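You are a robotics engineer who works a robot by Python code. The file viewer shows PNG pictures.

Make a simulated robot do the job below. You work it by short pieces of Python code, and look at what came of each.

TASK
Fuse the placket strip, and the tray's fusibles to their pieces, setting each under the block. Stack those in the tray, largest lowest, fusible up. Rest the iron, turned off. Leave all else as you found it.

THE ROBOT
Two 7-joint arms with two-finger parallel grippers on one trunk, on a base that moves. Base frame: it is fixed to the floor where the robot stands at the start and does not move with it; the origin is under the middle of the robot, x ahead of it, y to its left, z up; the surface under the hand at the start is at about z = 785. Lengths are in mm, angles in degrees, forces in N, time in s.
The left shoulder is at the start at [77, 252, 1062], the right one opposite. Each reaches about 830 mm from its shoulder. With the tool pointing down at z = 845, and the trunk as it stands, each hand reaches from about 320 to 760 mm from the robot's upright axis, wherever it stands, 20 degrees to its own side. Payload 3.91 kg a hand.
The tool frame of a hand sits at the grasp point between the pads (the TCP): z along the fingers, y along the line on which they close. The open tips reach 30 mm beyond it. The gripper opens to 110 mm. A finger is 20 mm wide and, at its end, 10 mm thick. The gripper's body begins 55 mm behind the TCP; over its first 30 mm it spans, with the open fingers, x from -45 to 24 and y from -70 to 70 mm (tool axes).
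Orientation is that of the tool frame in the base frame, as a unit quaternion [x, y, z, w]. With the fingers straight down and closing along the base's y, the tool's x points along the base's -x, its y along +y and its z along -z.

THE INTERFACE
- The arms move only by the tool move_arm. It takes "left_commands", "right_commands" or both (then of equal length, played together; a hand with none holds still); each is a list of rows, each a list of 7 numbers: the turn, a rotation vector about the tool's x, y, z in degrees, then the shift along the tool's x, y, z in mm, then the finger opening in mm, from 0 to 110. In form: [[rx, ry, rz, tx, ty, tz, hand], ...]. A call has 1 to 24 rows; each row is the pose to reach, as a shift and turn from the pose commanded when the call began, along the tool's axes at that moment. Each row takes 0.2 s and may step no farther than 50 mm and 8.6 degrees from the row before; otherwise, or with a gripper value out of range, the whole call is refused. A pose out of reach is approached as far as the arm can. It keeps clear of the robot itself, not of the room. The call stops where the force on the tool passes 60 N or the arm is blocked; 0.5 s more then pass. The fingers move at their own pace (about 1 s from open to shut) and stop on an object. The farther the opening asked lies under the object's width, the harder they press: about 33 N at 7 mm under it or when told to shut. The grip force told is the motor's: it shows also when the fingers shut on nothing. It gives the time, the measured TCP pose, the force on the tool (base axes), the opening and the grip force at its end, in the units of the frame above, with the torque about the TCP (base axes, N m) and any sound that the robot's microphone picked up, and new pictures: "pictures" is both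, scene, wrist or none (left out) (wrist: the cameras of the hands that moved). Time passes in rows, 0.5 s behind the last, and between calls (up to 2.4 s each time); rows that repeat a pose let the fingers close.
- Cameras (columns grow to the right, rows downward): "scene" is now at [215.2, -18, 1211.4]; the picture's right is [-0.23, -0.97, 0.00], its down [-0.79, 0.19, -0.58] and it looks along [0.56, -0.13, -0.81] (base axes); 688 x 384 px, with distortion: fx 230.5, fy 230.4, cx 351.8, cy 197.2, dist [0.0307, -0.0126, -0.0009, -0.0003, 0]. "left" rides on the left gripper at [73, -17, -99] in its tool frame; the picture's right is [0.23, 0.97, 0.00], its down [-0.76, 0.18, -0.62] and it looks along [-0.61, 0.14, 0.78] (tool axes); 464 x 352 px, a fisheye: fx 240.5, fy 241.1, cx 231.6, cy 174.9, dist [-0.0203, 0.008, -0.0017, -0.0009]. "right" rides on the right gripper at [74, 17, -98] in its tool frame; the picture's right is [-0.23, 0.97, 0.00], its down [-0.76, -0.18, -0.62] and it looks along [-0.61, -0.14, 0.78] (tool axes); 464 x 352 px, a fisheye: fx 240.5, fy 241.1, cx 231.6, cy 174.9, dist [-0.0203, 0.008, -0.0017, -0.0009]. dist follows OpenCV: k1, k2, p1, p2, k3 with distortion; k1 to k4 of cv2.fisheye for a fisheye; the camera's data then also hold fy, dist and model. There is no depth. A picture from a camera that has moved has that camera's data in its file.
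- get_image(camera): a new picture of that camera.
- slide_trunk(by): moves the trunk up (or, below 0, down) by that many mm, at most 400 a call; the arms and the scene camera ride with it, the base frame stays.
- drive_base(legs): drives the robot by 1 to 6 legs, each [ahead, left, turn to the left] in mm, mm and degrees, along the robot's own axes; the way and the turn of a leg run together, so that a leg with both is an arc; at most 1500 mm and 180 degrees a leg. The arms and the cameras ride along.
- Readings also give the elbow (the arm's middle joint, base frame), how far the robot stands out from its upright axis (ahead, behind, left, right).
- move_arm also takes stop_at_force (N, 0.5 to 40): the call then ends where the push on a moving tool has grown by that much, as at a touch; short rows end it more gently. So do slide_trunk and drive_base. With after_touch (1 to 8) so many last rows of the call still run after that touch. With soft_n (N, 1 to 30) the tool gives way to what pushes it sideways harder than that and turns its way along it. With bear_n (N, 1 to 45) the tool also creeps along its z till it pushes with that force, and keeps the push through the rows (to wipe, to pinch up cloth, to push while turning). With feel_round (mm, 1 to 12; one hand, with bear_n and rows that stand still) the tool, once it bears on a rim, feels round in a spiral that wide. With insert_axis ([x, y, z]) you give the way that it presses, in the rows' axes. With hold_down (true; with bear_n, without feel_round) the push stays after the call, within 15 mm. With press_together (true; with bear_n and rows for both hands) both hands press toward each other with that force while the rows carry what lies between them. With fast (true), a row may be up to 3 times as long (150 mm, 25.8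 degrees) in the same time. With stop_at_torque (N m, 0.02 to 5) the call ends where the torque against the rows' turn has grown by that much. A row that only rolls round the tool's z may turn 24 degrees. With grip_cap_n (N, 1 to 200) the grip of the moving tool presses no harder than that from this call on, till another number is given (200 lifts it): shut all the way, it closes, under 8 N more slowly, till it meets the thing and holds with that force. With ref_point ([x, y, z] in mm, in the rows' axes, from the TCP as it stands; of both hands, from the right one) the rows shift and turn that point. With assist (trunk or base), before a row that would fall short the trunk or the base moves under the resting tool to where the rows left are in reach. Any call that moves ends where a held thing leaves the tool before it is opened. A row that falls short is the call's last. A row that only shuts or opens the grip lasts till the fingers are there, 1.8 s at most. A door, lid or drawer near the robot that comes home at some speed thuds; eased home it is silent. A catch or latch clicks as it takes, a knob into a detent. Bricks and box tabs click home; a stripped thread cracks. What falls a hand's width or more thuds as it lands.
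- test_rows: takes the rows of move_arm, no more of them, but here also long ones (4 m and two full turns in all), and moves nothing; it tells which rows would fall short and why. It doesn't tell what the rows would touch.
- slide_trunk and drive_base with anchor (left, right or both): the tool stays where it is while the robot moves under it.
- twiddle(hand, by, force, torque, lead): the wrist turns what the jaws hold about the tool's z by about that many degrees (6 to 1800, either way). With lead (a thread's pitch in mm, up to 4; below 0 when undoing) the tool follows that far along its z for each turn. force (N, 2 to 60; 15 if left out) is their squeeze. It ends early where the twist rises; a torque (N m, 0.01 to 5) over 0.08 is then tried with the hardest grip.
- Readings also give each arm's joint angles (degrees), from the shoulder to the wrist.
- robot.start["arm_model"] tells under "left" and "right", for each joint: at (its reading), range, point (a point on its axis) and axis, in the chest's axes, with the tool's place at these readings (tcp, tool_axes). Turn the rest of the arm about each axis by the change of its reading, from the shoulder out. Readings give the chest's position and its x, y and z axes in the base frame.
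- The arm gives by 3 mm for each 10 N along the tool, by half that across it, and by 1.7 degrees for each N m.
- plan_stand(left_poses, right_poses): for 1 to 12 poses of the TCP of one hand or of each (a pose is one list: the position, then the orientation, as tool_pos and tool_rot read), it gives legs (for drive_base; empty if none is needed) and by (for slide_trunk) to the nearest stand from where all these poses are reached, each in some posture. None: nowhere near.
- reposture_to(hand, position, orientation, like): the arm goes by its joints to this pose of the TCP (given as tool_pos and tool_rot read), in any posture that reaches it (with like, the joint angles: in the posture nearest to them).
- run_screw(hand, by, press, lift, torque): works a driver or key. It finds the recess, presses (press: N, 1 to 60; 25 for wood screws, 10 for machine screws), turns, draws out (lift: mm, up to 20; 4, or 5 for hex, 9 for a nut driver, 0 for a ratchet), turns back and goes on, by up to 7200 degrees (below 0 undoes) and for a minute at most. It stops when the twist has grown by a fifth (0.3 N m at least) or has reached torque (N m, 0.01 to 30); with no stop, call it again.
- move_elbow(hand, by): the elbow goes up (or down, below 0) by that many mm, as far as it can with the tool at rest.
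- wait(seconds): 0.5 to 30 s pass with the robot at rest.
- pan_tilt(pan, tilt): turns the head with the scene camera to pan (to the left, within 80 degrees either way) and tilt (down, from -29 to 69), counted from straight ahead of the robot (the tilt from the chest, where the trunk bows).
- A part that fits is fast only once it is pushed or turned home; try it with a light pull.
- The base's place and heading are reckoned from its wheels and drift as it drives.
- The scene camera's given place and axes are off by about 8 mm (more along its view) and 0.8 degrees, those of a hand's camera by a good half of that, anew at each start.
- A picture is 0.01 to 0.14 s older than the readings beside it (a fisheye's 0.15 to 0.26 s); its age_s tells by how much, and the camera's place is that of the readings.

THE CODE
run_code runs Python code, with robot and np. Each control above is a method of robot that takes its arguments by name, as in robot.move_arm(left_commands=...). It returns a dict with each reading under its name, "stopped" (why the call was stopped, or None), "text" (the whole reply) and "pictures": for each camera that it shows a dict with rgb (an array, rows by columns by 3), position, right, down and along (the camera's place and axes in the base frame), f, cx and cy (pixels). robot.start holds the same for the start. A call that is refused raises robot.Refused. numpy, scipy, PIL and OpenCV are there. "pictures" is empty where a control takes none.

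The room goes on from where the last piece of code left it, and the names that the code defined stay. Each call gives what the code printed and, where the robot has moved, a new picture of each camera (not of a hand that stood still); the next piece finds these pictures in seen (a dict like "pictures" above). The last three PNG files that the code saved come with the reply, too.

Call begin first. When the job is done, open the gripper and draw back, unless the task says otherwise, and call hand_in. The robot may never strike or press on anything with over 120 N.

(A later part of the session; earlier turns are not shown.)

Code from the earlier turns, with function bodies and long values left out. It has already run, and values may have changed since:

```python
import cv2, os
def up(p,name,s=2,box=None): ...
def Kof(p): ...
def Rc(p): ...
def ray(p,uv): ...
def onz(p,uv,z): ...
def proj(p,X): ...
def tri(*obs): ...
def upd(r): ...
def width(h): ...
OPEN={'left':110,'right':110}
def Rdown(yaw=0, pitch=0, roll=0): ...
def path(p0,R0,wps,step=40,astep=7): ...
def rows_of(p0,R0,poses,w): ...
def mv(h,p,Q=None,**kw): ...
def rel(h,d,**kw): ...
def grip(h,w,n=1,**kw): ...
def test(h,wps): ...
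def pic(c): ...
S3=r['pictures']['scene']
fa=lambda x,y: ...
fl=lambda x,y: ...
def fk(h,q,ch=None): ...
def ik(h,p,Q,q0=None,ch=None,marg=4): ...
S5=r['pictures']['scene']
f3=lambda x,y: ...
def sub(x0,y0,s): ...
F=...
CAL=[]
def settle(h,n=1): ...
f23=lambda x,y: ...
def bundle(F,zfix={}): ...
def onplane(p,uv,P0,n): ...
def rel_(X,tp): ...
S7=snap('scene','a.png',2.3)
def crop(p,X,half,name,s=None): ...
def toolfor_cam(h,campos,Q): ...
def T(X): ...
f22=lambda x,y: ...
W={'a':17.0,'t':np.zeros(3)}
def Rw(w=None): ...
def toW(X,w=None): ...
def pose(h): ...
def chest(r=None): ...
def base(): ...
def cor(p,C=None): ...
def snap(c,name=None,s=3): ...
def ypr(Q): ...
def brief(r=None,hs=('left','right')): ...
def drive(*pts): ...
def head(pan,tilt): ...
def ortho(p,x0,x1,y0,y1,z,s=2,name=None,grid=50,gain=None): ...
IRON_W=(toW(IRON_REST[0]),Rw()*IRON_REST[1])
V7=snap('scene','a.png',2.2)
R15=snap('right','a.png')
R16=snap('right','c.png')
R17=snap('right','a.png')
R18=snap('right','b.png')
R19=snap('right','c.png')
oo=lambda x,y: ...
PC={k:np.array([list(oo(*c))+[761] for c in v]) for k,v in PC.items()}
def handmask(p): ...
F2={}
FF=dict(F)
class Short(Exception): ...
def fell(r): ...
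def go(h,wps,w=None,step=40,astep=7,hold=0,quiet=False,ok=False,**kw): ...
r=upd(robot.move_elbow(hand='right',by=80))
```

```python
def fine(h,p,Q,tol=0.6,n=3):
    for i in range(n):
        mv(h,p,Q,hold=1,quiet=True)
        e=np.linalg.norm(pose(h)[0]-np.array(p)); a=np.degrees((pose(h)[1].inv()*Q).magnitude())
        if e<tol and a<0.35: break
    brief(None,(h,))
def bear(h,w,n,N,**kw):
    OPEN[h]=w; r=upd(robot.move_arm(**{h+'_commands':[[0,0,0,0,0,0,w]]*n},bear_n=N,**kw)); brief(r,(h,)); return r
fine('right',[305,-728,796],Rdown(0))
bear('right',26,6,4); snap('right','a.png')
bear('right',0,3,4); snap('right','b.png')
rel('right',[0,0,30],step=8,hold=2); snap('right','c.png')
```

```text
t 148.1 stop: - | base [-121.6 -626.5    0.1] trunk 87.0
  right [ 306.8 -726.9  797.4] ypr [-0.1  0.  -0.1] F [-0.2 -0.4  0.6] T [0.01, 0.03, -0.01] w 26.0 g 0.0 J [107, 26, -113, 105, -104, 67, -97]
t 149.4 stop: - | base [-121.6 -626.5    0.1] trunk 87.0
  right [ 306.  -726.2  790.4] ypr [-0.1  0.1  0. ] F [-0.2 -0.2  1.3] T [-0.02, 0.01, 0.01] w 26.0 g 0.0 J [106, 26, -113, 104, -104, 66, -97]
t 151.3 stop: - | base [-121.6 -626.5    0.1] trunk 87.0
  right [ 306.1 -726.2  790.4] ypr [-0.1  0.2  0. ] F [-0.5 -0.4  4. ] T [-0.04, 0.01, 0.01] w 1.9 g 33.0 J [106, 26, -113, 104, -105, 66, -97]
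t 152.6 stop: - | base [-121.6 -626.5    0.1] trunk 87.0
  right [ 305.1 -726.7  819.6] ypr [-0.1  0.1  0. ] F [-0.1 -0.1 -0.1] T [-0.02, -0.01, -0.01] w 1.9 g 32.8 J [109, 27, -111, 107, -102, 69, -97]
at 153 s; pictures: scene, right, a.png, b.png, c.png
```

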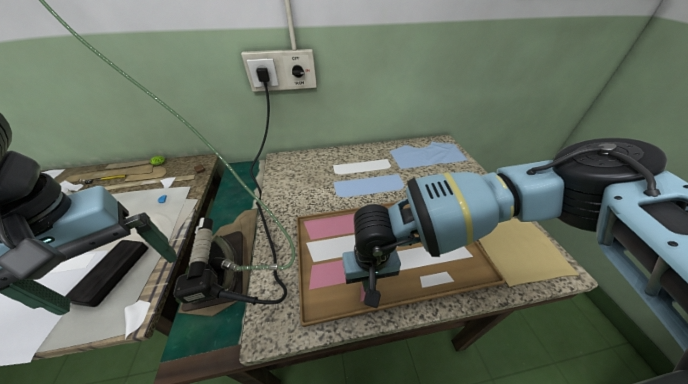

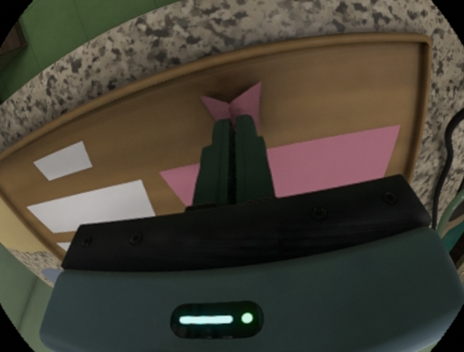

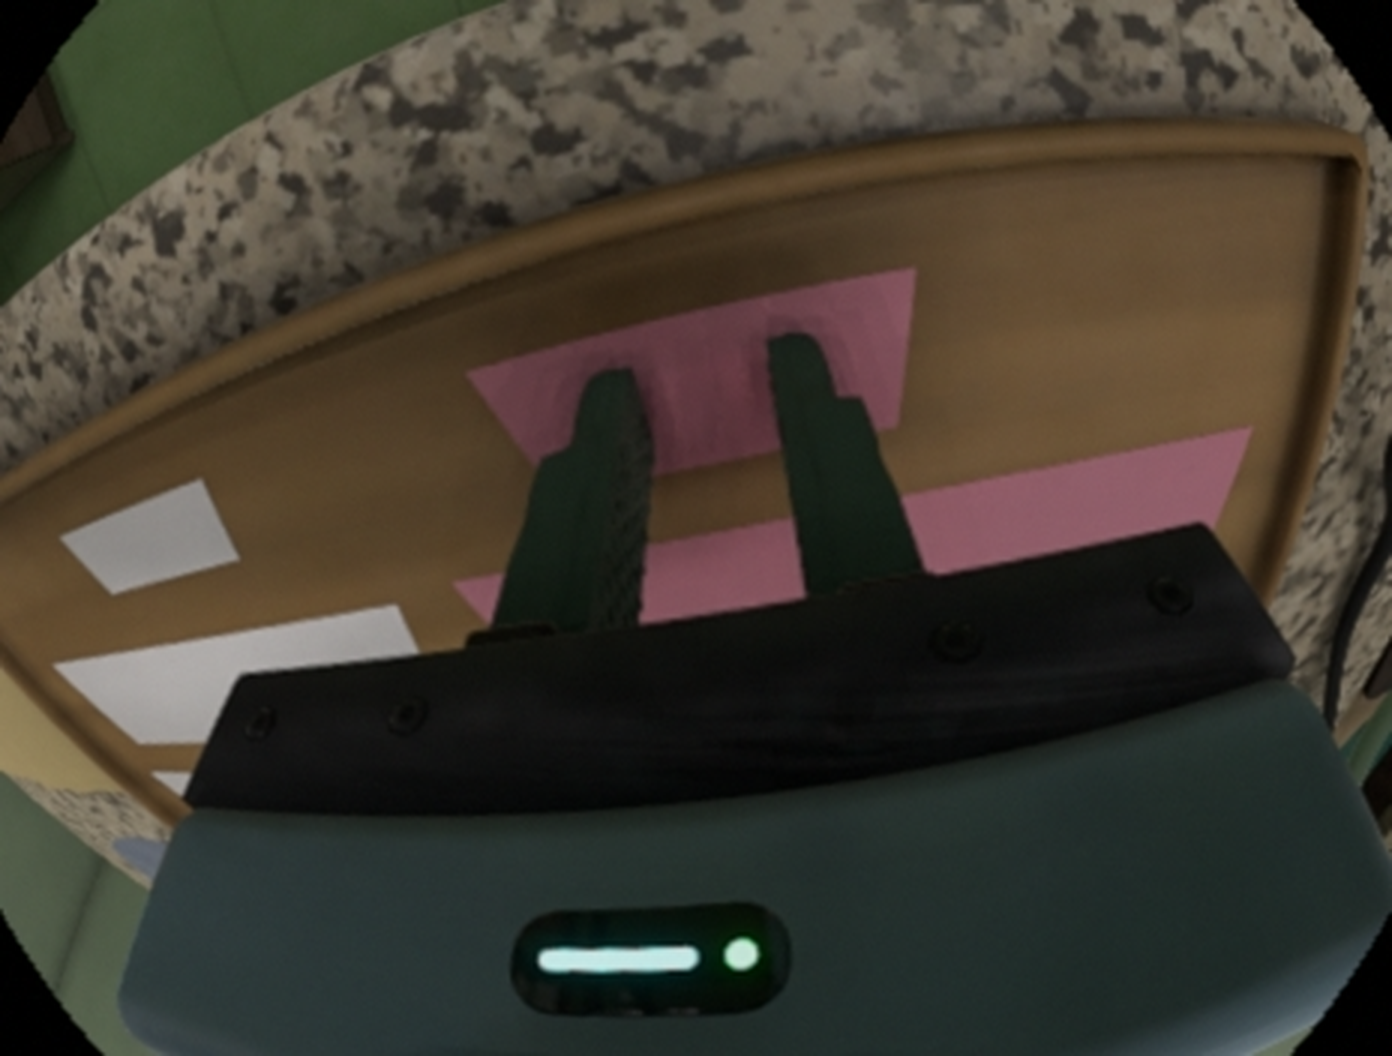

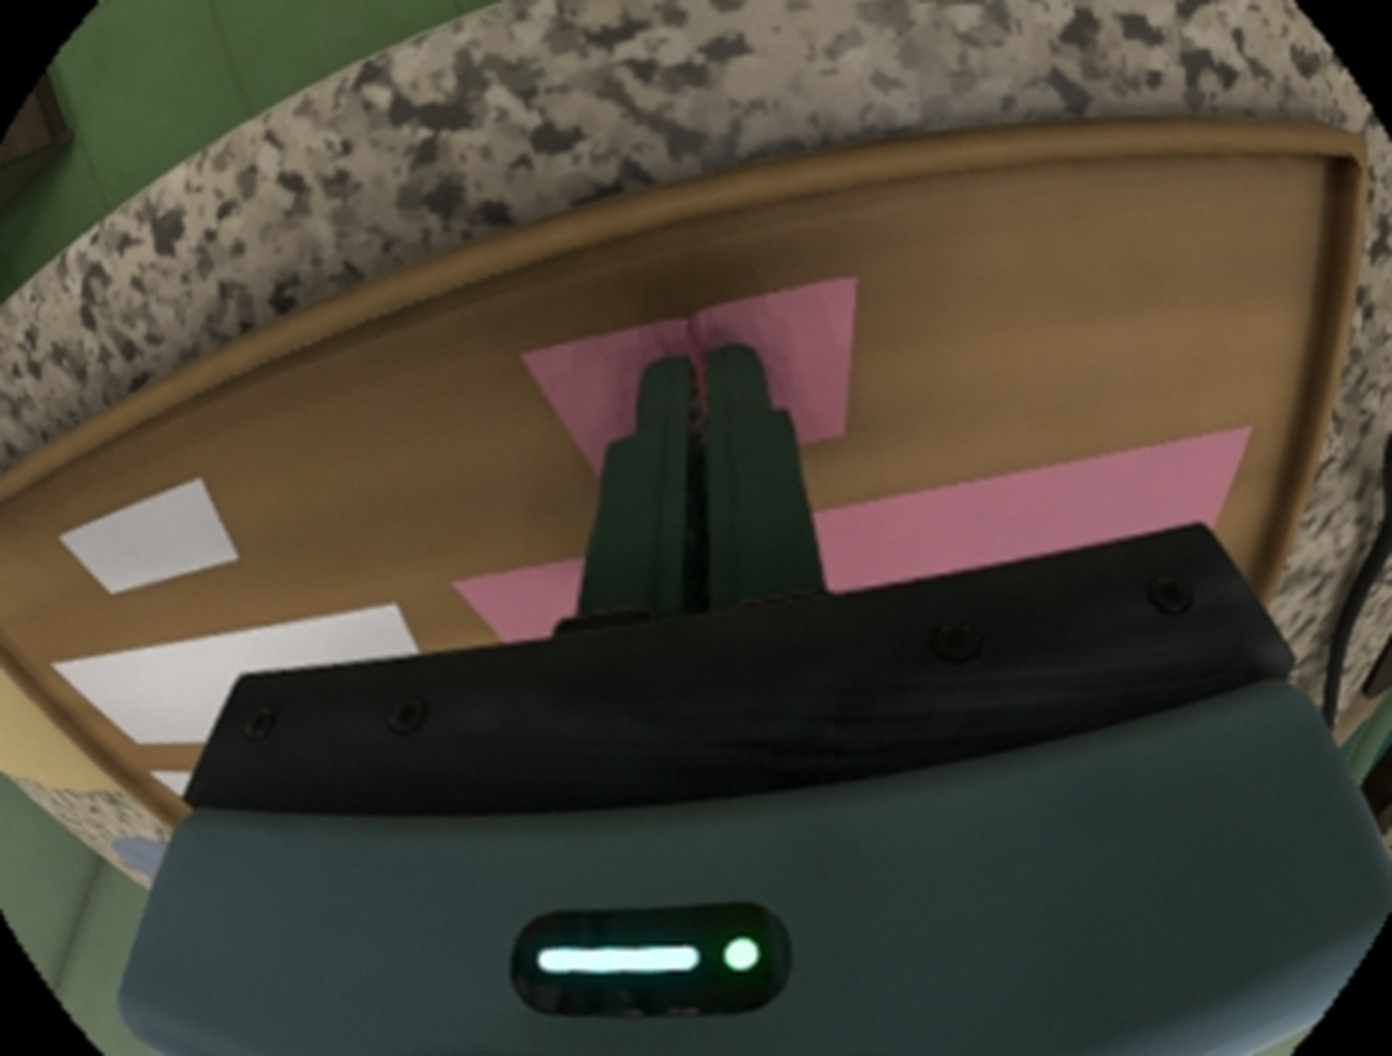

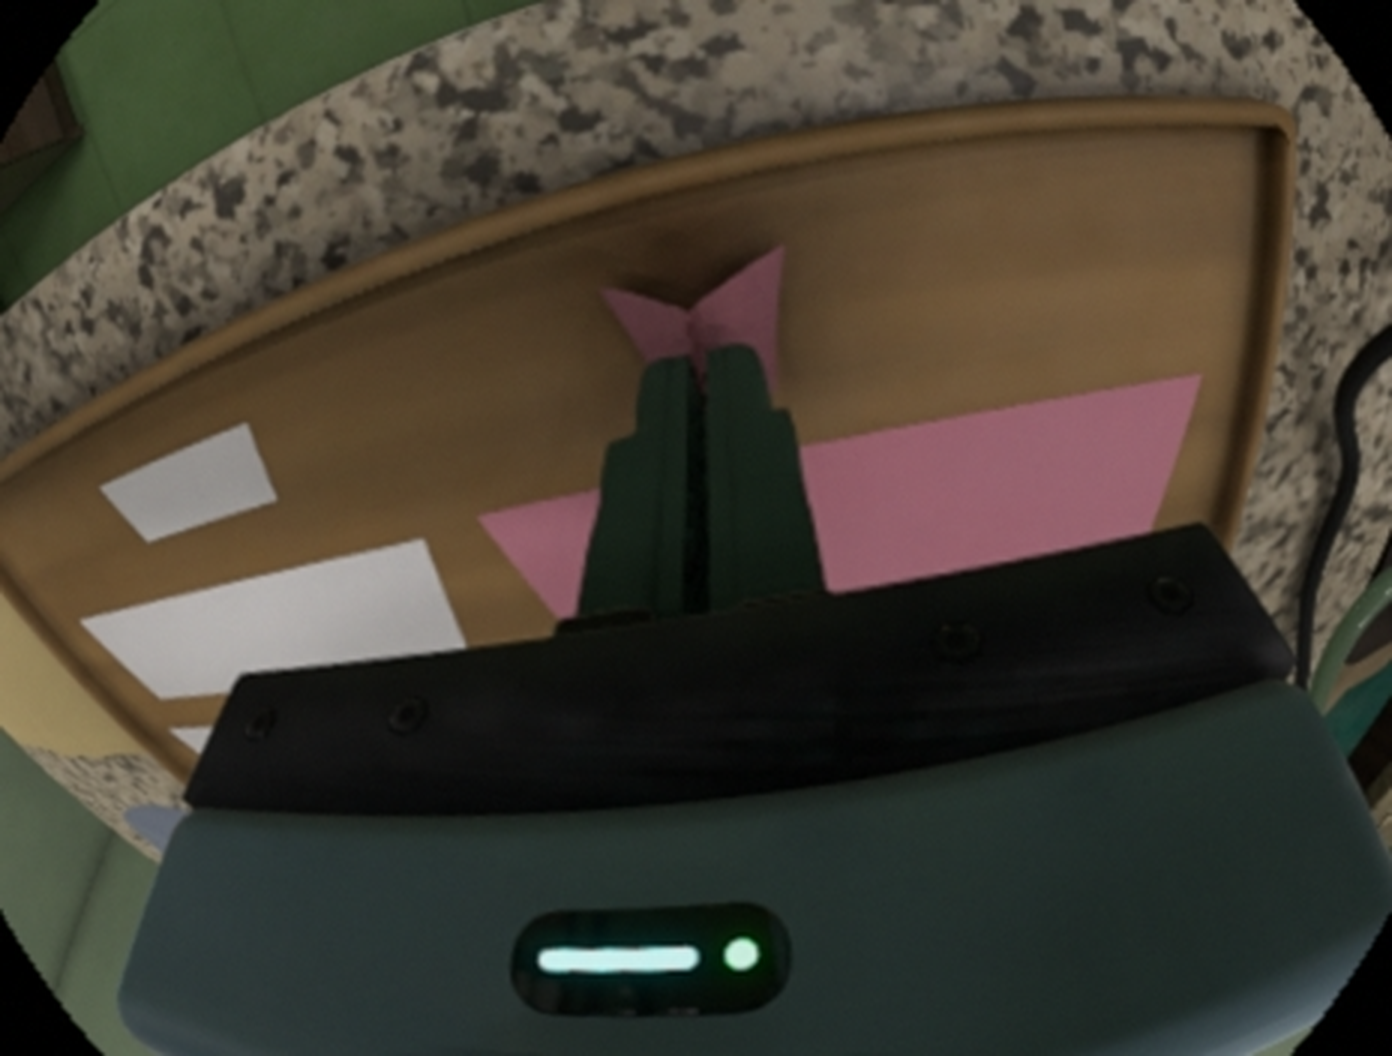

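```python
mv('right',[306,-726.2,791.5],Rdown(0),step=6,hold=2); snap('right','a.png')
bear('right',0,3,2)
grip('right',26,2); snap('right','b.png')
rel('right',[0,0,50],step=10,hold=2); p=snap('right')
ortho(p,260,350,-800,-660,761,8,'c.png',grid=10)
```

```text
t 154.1 stop: - | base [-121.6 -626.5    0.1] trunk 87.0
  right [ 304.7 -726.5  790.9] ypr [-0.   0.1  0.1] F [-0.1  0.1  1. ] T [0.02, -0.0, 0.04] w 1.9 g 32.5 J [106, 26, -113, 104, -105, 67, -97]
t 154.9 stop: - | base [-121.6 -626.5    0.1] trunk 87.0
  right [ 304.7 -726.5  790.9] ypr [-0.1  0.2  0.1] F [0.1 0.3 1.8] T [0.01, 0.03, 0.03] w 1.9 g 32.6 J [106, 26, -113, 104, -105, 67, -97]
t 155.7 stop: - | base [-121.6 -626.5    0.1] trunk 87.0
  right [ 304.9 -726.2  790.8] ypr [ 0.3 -0.1  0.1] F [ 0.1 -0.   2.8] T [-0.01, 0.05, -0.01] w 25.5 g 0.0 J [106, 26, -112, 104, -104, 67, -98]
t 157.3 stop: - | base [-121.6 -626.5    0.1] trunk 87.0
  right [ 304.4 -726.1  839.5] ypr [ 0.2 -0.1  0.1] F [ 0.1 -0.   0.4] T [-0.01, -0.0, 0.03] w 25.7 g 0.0 J [110, 28, -110, 108, -100, 71, -98]
at 157 s; pictures: scene, right, a.png, b.png, c.png
```

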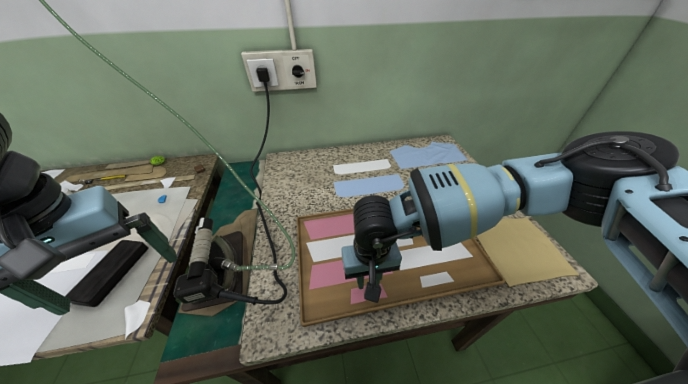

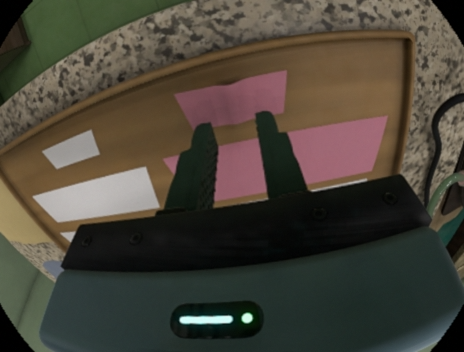

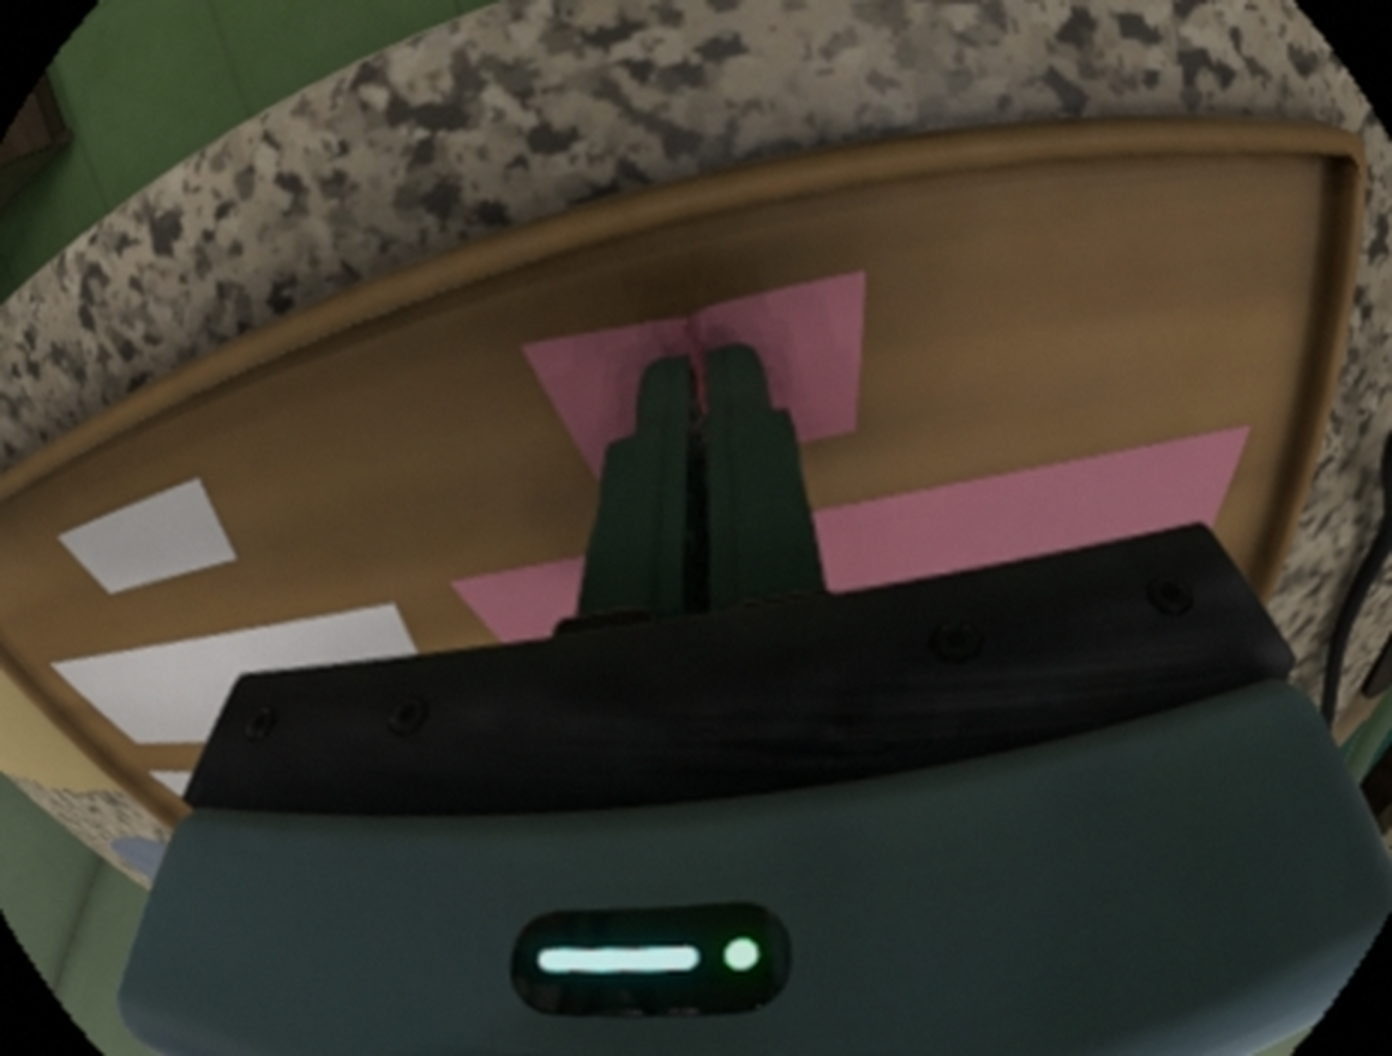

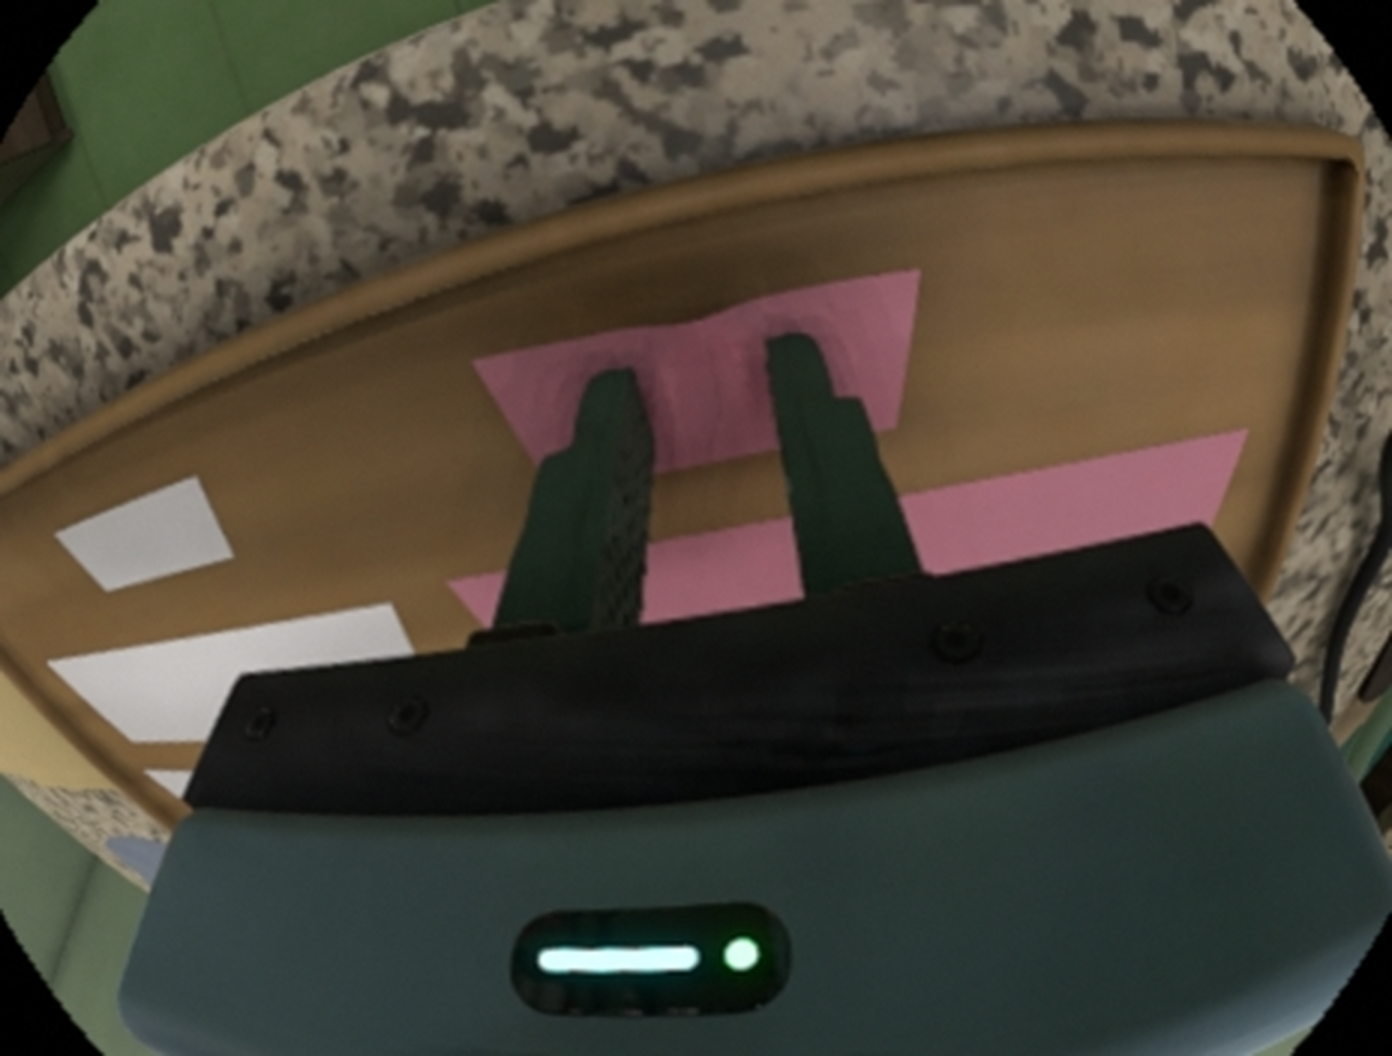

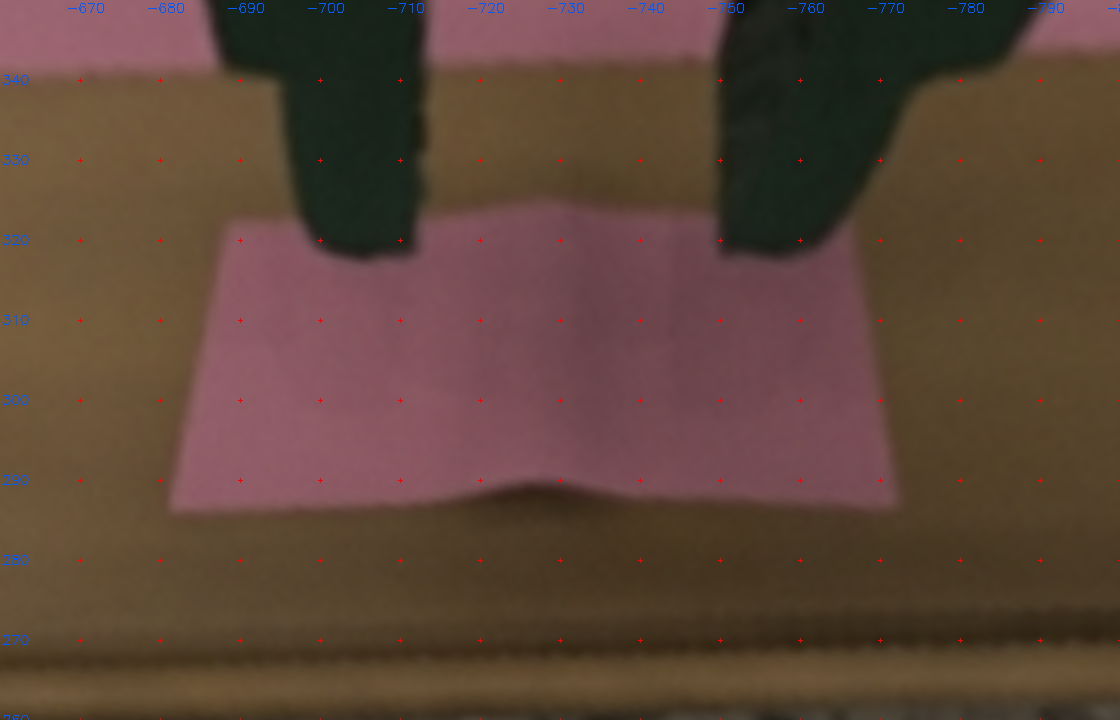

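```python
mv('right',[305,-726.5,795],Rdown(0),w=30,hold=1,quiet=True)
bear('right',30,6,2.5)
grip('right',44,2); snap('right','b.png')
rel('right',[0,0,50],step=10,hold=2); p=snap('right')
ortho(p,260,350,-800,-660,761,8,'c.png',grid=10)
```

```text
t 159.6 stop: - | base [-121.6 -626.5    0.1] trunk 87.0
  right [ 307.3 -726.3  791.3] ypr [ 0.2 -0.1  0.1] F [-0.2 -0.  -0.1] T [-0.01, 0.01, 0.01] w 29.7 g 0.0 J [105, 26, -112, 104, -105, 67, -98]
t 160.4 stop: - | base [-121.6 -626.5    0.1] trunk 87.0
  right [ 307.3 -726.1  791. ] ypr [-0.2 -0.1  0.1] F [0.1 0.5 1.3] T [-0.04, -0.0, -0.02] w 43.6 g 0.0 J [105, 26, -112, 104, -105, 67, -98]
t 161.9 stop: - | base [-121.6 -626.5    0.1] trunk 87.0
  right [ 307.8 -726.6  841.1] ypr [-0.2 -0.1  0.1] F [-0.4 -0.3  0.1] T [-0.03, 0.0, -0.03] w 43.6 g 0.0 J [110, 28, -109, 108, -100, 72, -98]
at 162 s; pictures: scene, right, b.png, c.png
```

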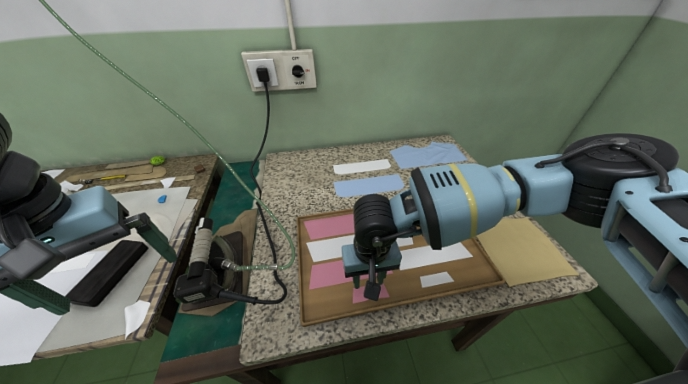

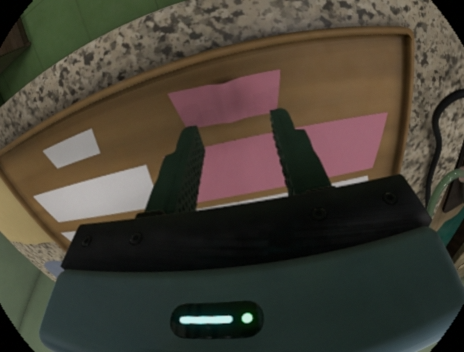

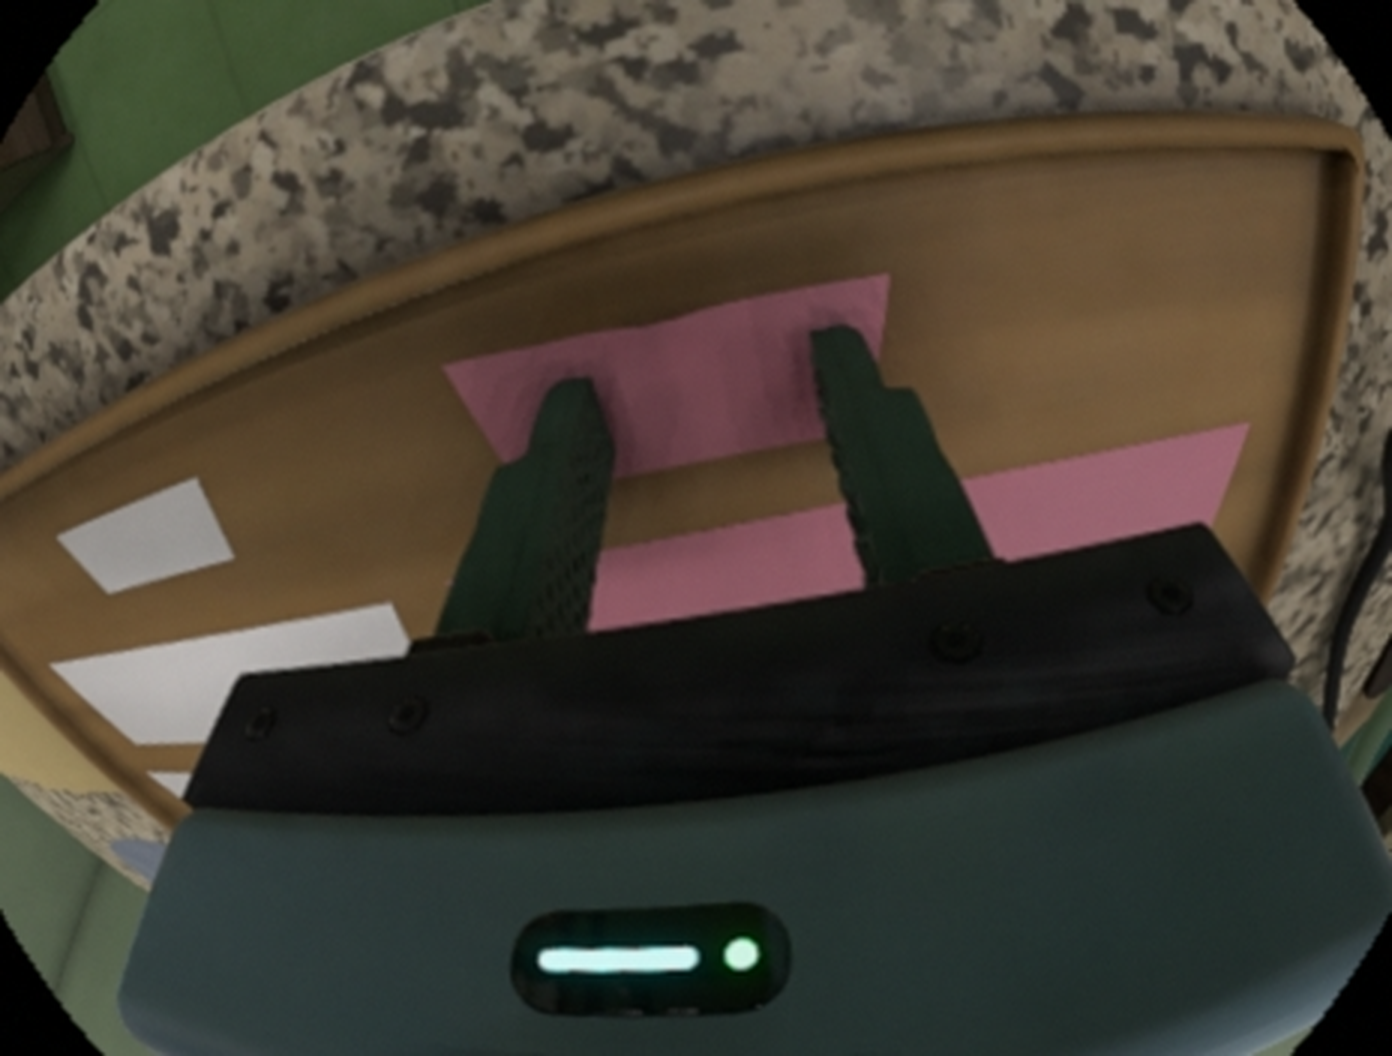

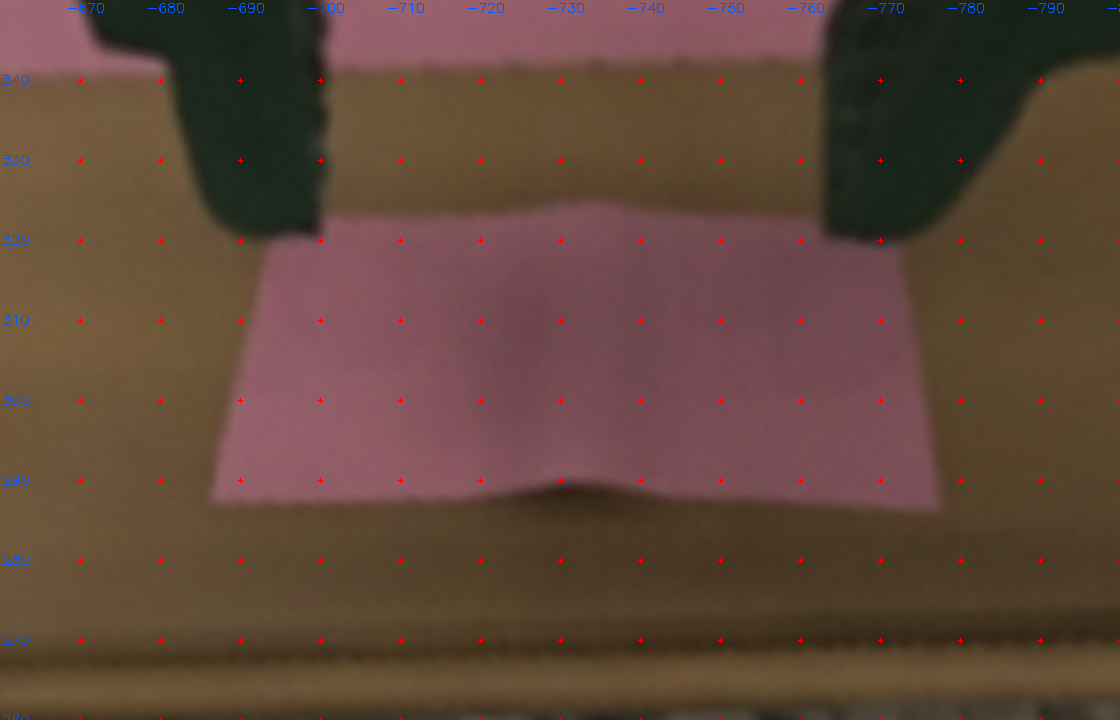

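```python
mv('right',[375,-768,830],Rdown(0),w=32,quiet=True)
fine('right',[375,-768,795],Rdown(0),n=2)
bear('right',32,8,3)
bear('right',7,3,3); snap('right','a.png')
go('right',[([375,-760,820],None),([375,-735,870],None)],step=8,hold=2); snap('right','b.png'); p=snap('scene'); up(p,'c.png',5,(270,170,520,340))
```

```text
t 163.9 stop: - | base [-121.6 -626.5    0.1] trunk 87.0
  right [ 374.8 -769.4  795.4] ypr [-0.4  0.2  0. ] F [0.1 0.8 0.6] T [-0.01, 0.01, 0.0] w 31.4 g 0.1 J [106, 29, -110, 92, -99, 66, -113]
t 165.7 stop: - | base [-121.6 -626.5    0.1] trunk 87.0
  right [ 376.5 -767.9  791.2] ypr [-0.2  0.3  0.1] F [-0.3  0.1  1.8] T [0.02, 0.05, 0.02] w 31.4 g 0.1 J [105, 28, -110, 91, -99, 66, -114]
t 167.1 stop: - | base [-121.6 -626.5    0.1] trunk 87.0
  right [ 376.2 -768.2  791.2] ypr [-0.1  0.2  0.3] F [ 0.1 -0.4  3.8] T [-0.02, 0.04, 0.02] w 6.2 g 0.8 J [105, 29, -110, 91, -99, 66, -114]
t 169.8 stop: - | base [-121.6 -626.5    0.1] trunk 87.0
  right [ 375.1 -735.1  870.6] ypr [-0.1  0.4  0.3] F [-0.3 -0.3 -0.7] T [-0.01, -0.01, 0.05] w 5.7 g 0.1 J [112, 27, -105, 96, -94, 74, -110]
at 170 s; pictures: scene, right, a.png, b.png, c.png
```

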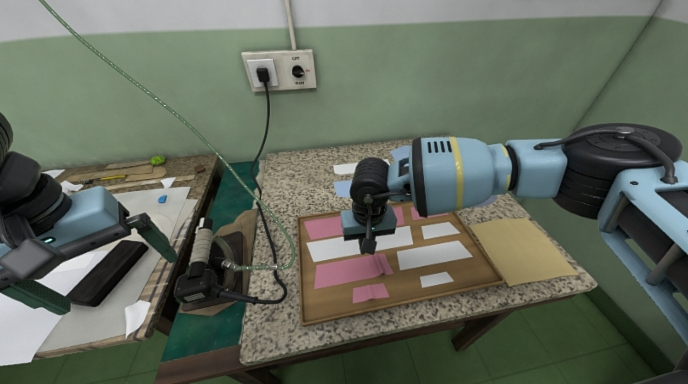

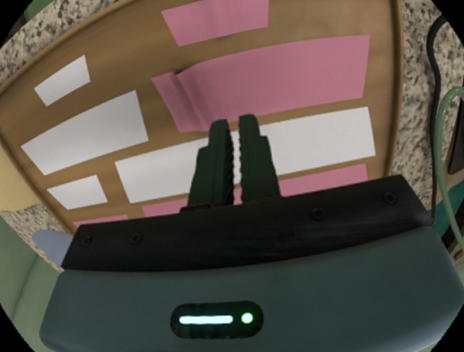

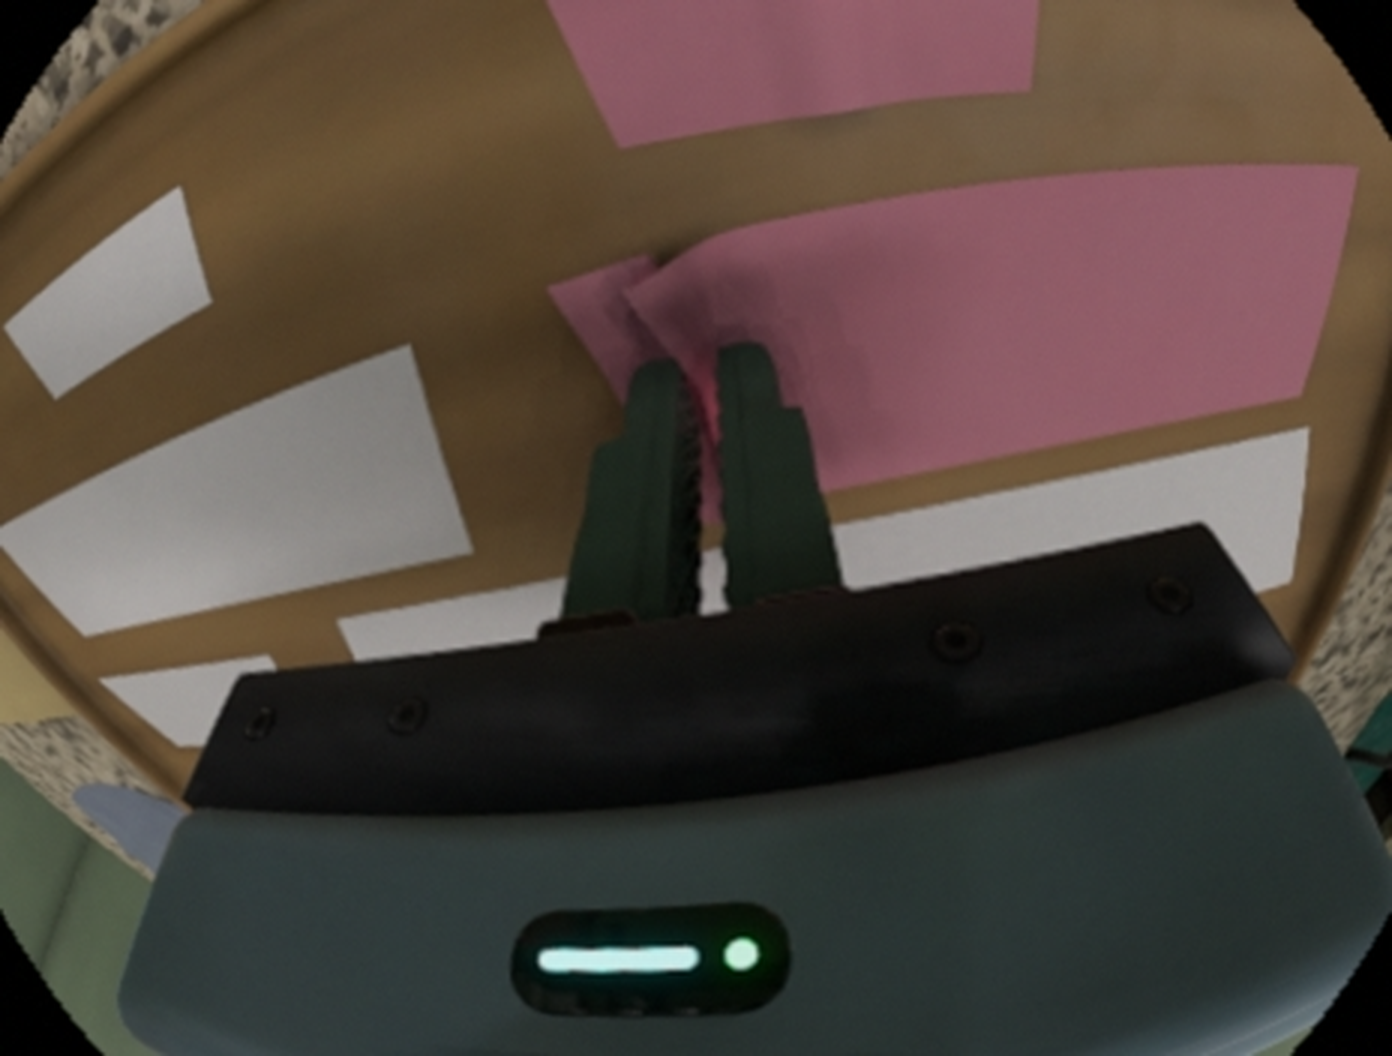

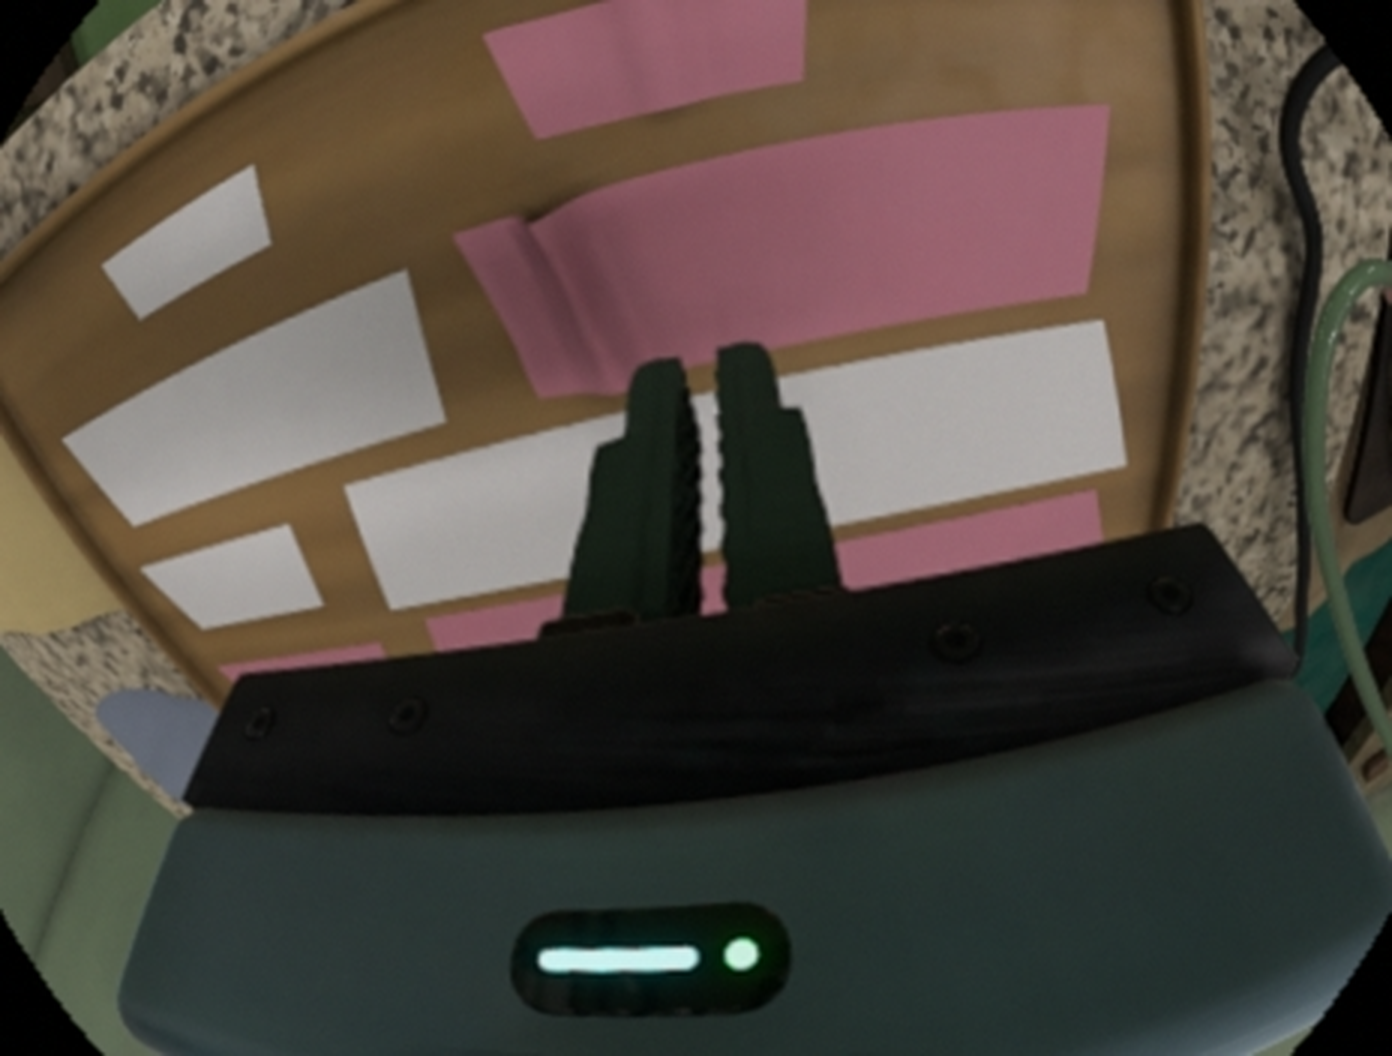

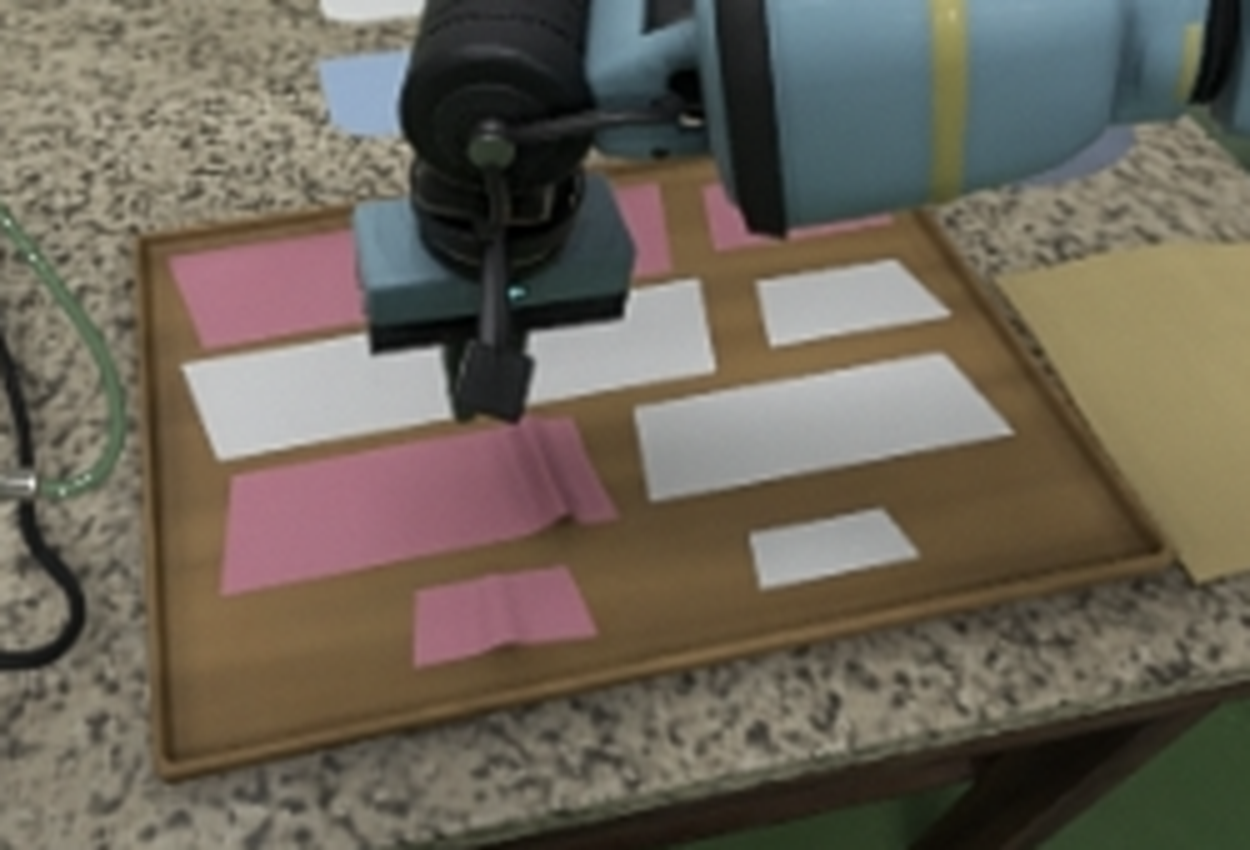

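```python
def gray(im): 
    g=cv2.cvtColor(im,cv2.COLOR_RGB2GRAY).astype(np.float32); return cv2.GaussianBlur(g,(0,0),1.0)
def match(ref,p,pts,z,half=28,srch=35,thr=0.72):
    out=[]
    for (u,v) in pts:
        ok=True
        for q in (ref,p):
            uv=proj(cor(q),[[u+a,v+b,z] for a in(-half,half) for b in (-half,half)]); hh,ww=q['rgb'].shape[:2]
            if (uv<2).any() or (uv[:,0]>ww-2).any() or (uv[:,1]>hh-2).any(): ok=False
        if not ok: continue
        A=gray(ortho(ref,u-half,u+half,v-half,v+half,z,1,grid=0)); B=gray(ortho(p,u-half-srch,u+half+srch,v-half-srch,v+half+srch,z,1,grid=0))
        if A.std()<4: continue
        m=cv2.matchTemplate(B,A,cv2.TM_CCOEFF_NORMED); _,mx,_,(j,i)=cv2.minMaxLoc(m)
        if mx<thr or i in(0,m.shape[0]-1) or j in (0,m.shape[1]-1): continue
        di=0.5*(m[i-1,j]-m[i+1,j])/(m[i-1,j]-2*mx+m[i+1,j]-1e-9); dj=0.5*(m[i,j-1]-m[i,j+1])/(m[i,j-1]-2*mx+m[i,j+1]-1e-9)
        out.append((u,v,u-(i+di-srch),v-(j+dj-srch)))
    return out
def rigid(A,B):
    ca,cb=A.mean(0),B.mean(0); H=(A-ca).T@(B-cb); a=np.arctan2(H[0,1]-H[1,0],H[0,0]+H[1,1])
    M=np.array([[np.cos(a),-np.sin(a)],[np.sin(a),np.cos(a)]]); return a,M,cb-M@ca
TP=[(730,-135),(540,-67),(410,-235),(478,-235),(546,-235),(360,-205),(610,-235),(780,-200),(710,-210),(815,-118),(885,-210),(300,-50),(735,82),(567,465),(665,490),(780,225),(800,185),(875,155),(885,80),(690,500),(860,420),(900,305),(830,320),(950,-35),(860,-80),(315,-235),(290,560),(400,620)]
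CP=[(u,v) for u in (250,310,640,700,760,820) for v in (-480,-530)]+[(u,v) for u in (625,690,760,830) for v in (-590,-650)]+[(622,v) for v in range(-700,-1050,-60)]+[(240,v) for v in range(-560,-1100,-60)]
REFS=[(S7,TP,786),(S5,TP,786),(S3,CP,757)]
def localize(p,refs=None,apply=True):
    m=[]
    for ref,pts,z in (refs or REFS): m+=match(ref,p,pts,z)
    m=np.array(m)
    if len(m)<4: print('localize: too few',len(m)); return
    A,B=m[:,2:],m[:,:2]; best=None
    for i in range(len(m)):
        for j in range(i):
            if np.linalg.norm(A[i]-A[j])<80: continue
            a,M,t=rigid(A[[i,j]],B[[i,j]]); inl=np.linalg.norm(A@M.T+t-B,axis=1)<3.0
            if best is None or inl.sum()>best.sum(): best=inl
    for _ in range(2):
        a,M,t=rigid(A[best],B[best]); e=np.linalg.norm(A@M.T+t-B,axis=1); best=e<3.5
    c=A[best].mean(0); print('localize: %d/%d, rms %.1f, turn %.2f, shift'%(best.sum(),len(m),np.sqrt((e[best]**2).mean()),np.degrees(a)),M@c+t-c,'at',c)
    if apply and best.sum()>=5:
        old=(p['W']['a'],p['W']['t'].copy()); new={'a':old[0]+np.degrees(a),'t':np.r_[M@old[1][:2]+t,0]}
        for q in CAL:
            if 'W' in q and q['W']['a']==old[0] and np.allclose(q['W']['t'],old[1]) and np.allclose(q['base'],p['base'],atol=1.0) and q is not p: q['W']=dict(new)
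        p['W']=dict(new); W.update(new)
localize(V7)
REFS.append((V7,CP,757))
IRON_W=(IRON_W[0],IRON_W[1])
DW=toW([335.7,-436.4,803]); print('dial',DW)
mv('right',[340,-830,1020],Rdown(0),w=60,quiet=True)
mv('left',[240,-330,1050],Rdown(40),quiet=True)
drive((-100,-450,0))
head(0,48); V8=snap('scene','a.png',2.2); localize(V8)
for s in (-22,0,23):
    Q=Rdown(95+s,-40); print(s,*ik('left',DW-Q.apply([0,0,25]),Q))
```

```text
localize: 37/48, rms 1.4, turn -0.80, shift [ 1.3 -6.4] at [ 675.9 -419.3]
dial [ 451.3 -322.4  803. ]
t 175.4 stop: - | base [ -99.5 -451.3   -0.3] trunk 92.0
  left [ 258.7 -156.7 1050.9] ypr [40.7 -0.1  0.1] F [-0.5 -1.3 -0.7] T [0.02, -0.01, -0.01] w 109.9 g 0.1 J [130, 70, -91, 132, -77, 96, -76]
  right [ 366.4 -653.5 1016.8] ypr [0.8 0.1 0.1] F [-0.   0.1 -0.2] T [0.01, -0.01, 0.02] w 59.9 g 0.0 J [129, 45, -100, 110, -80, 86, -117]
localize: 69/78, rms 1.2, turn -0.11, shift [-0.6 -3.5] at [ 615.8 -395. ]
-22 [ 92.2  32.8 -85.9  66.3 -62.6  67.5 -86. ] 0.0
0 [ 92.4  41.3 -89.9  82.8 -69.8  47.3 -59.4] 0.0
23 [  88.2   46.   -87.4   96.5 -100.4   36.9  -15. ] 0.0
at 177 s; pictures: scene, right, left, a.png
```

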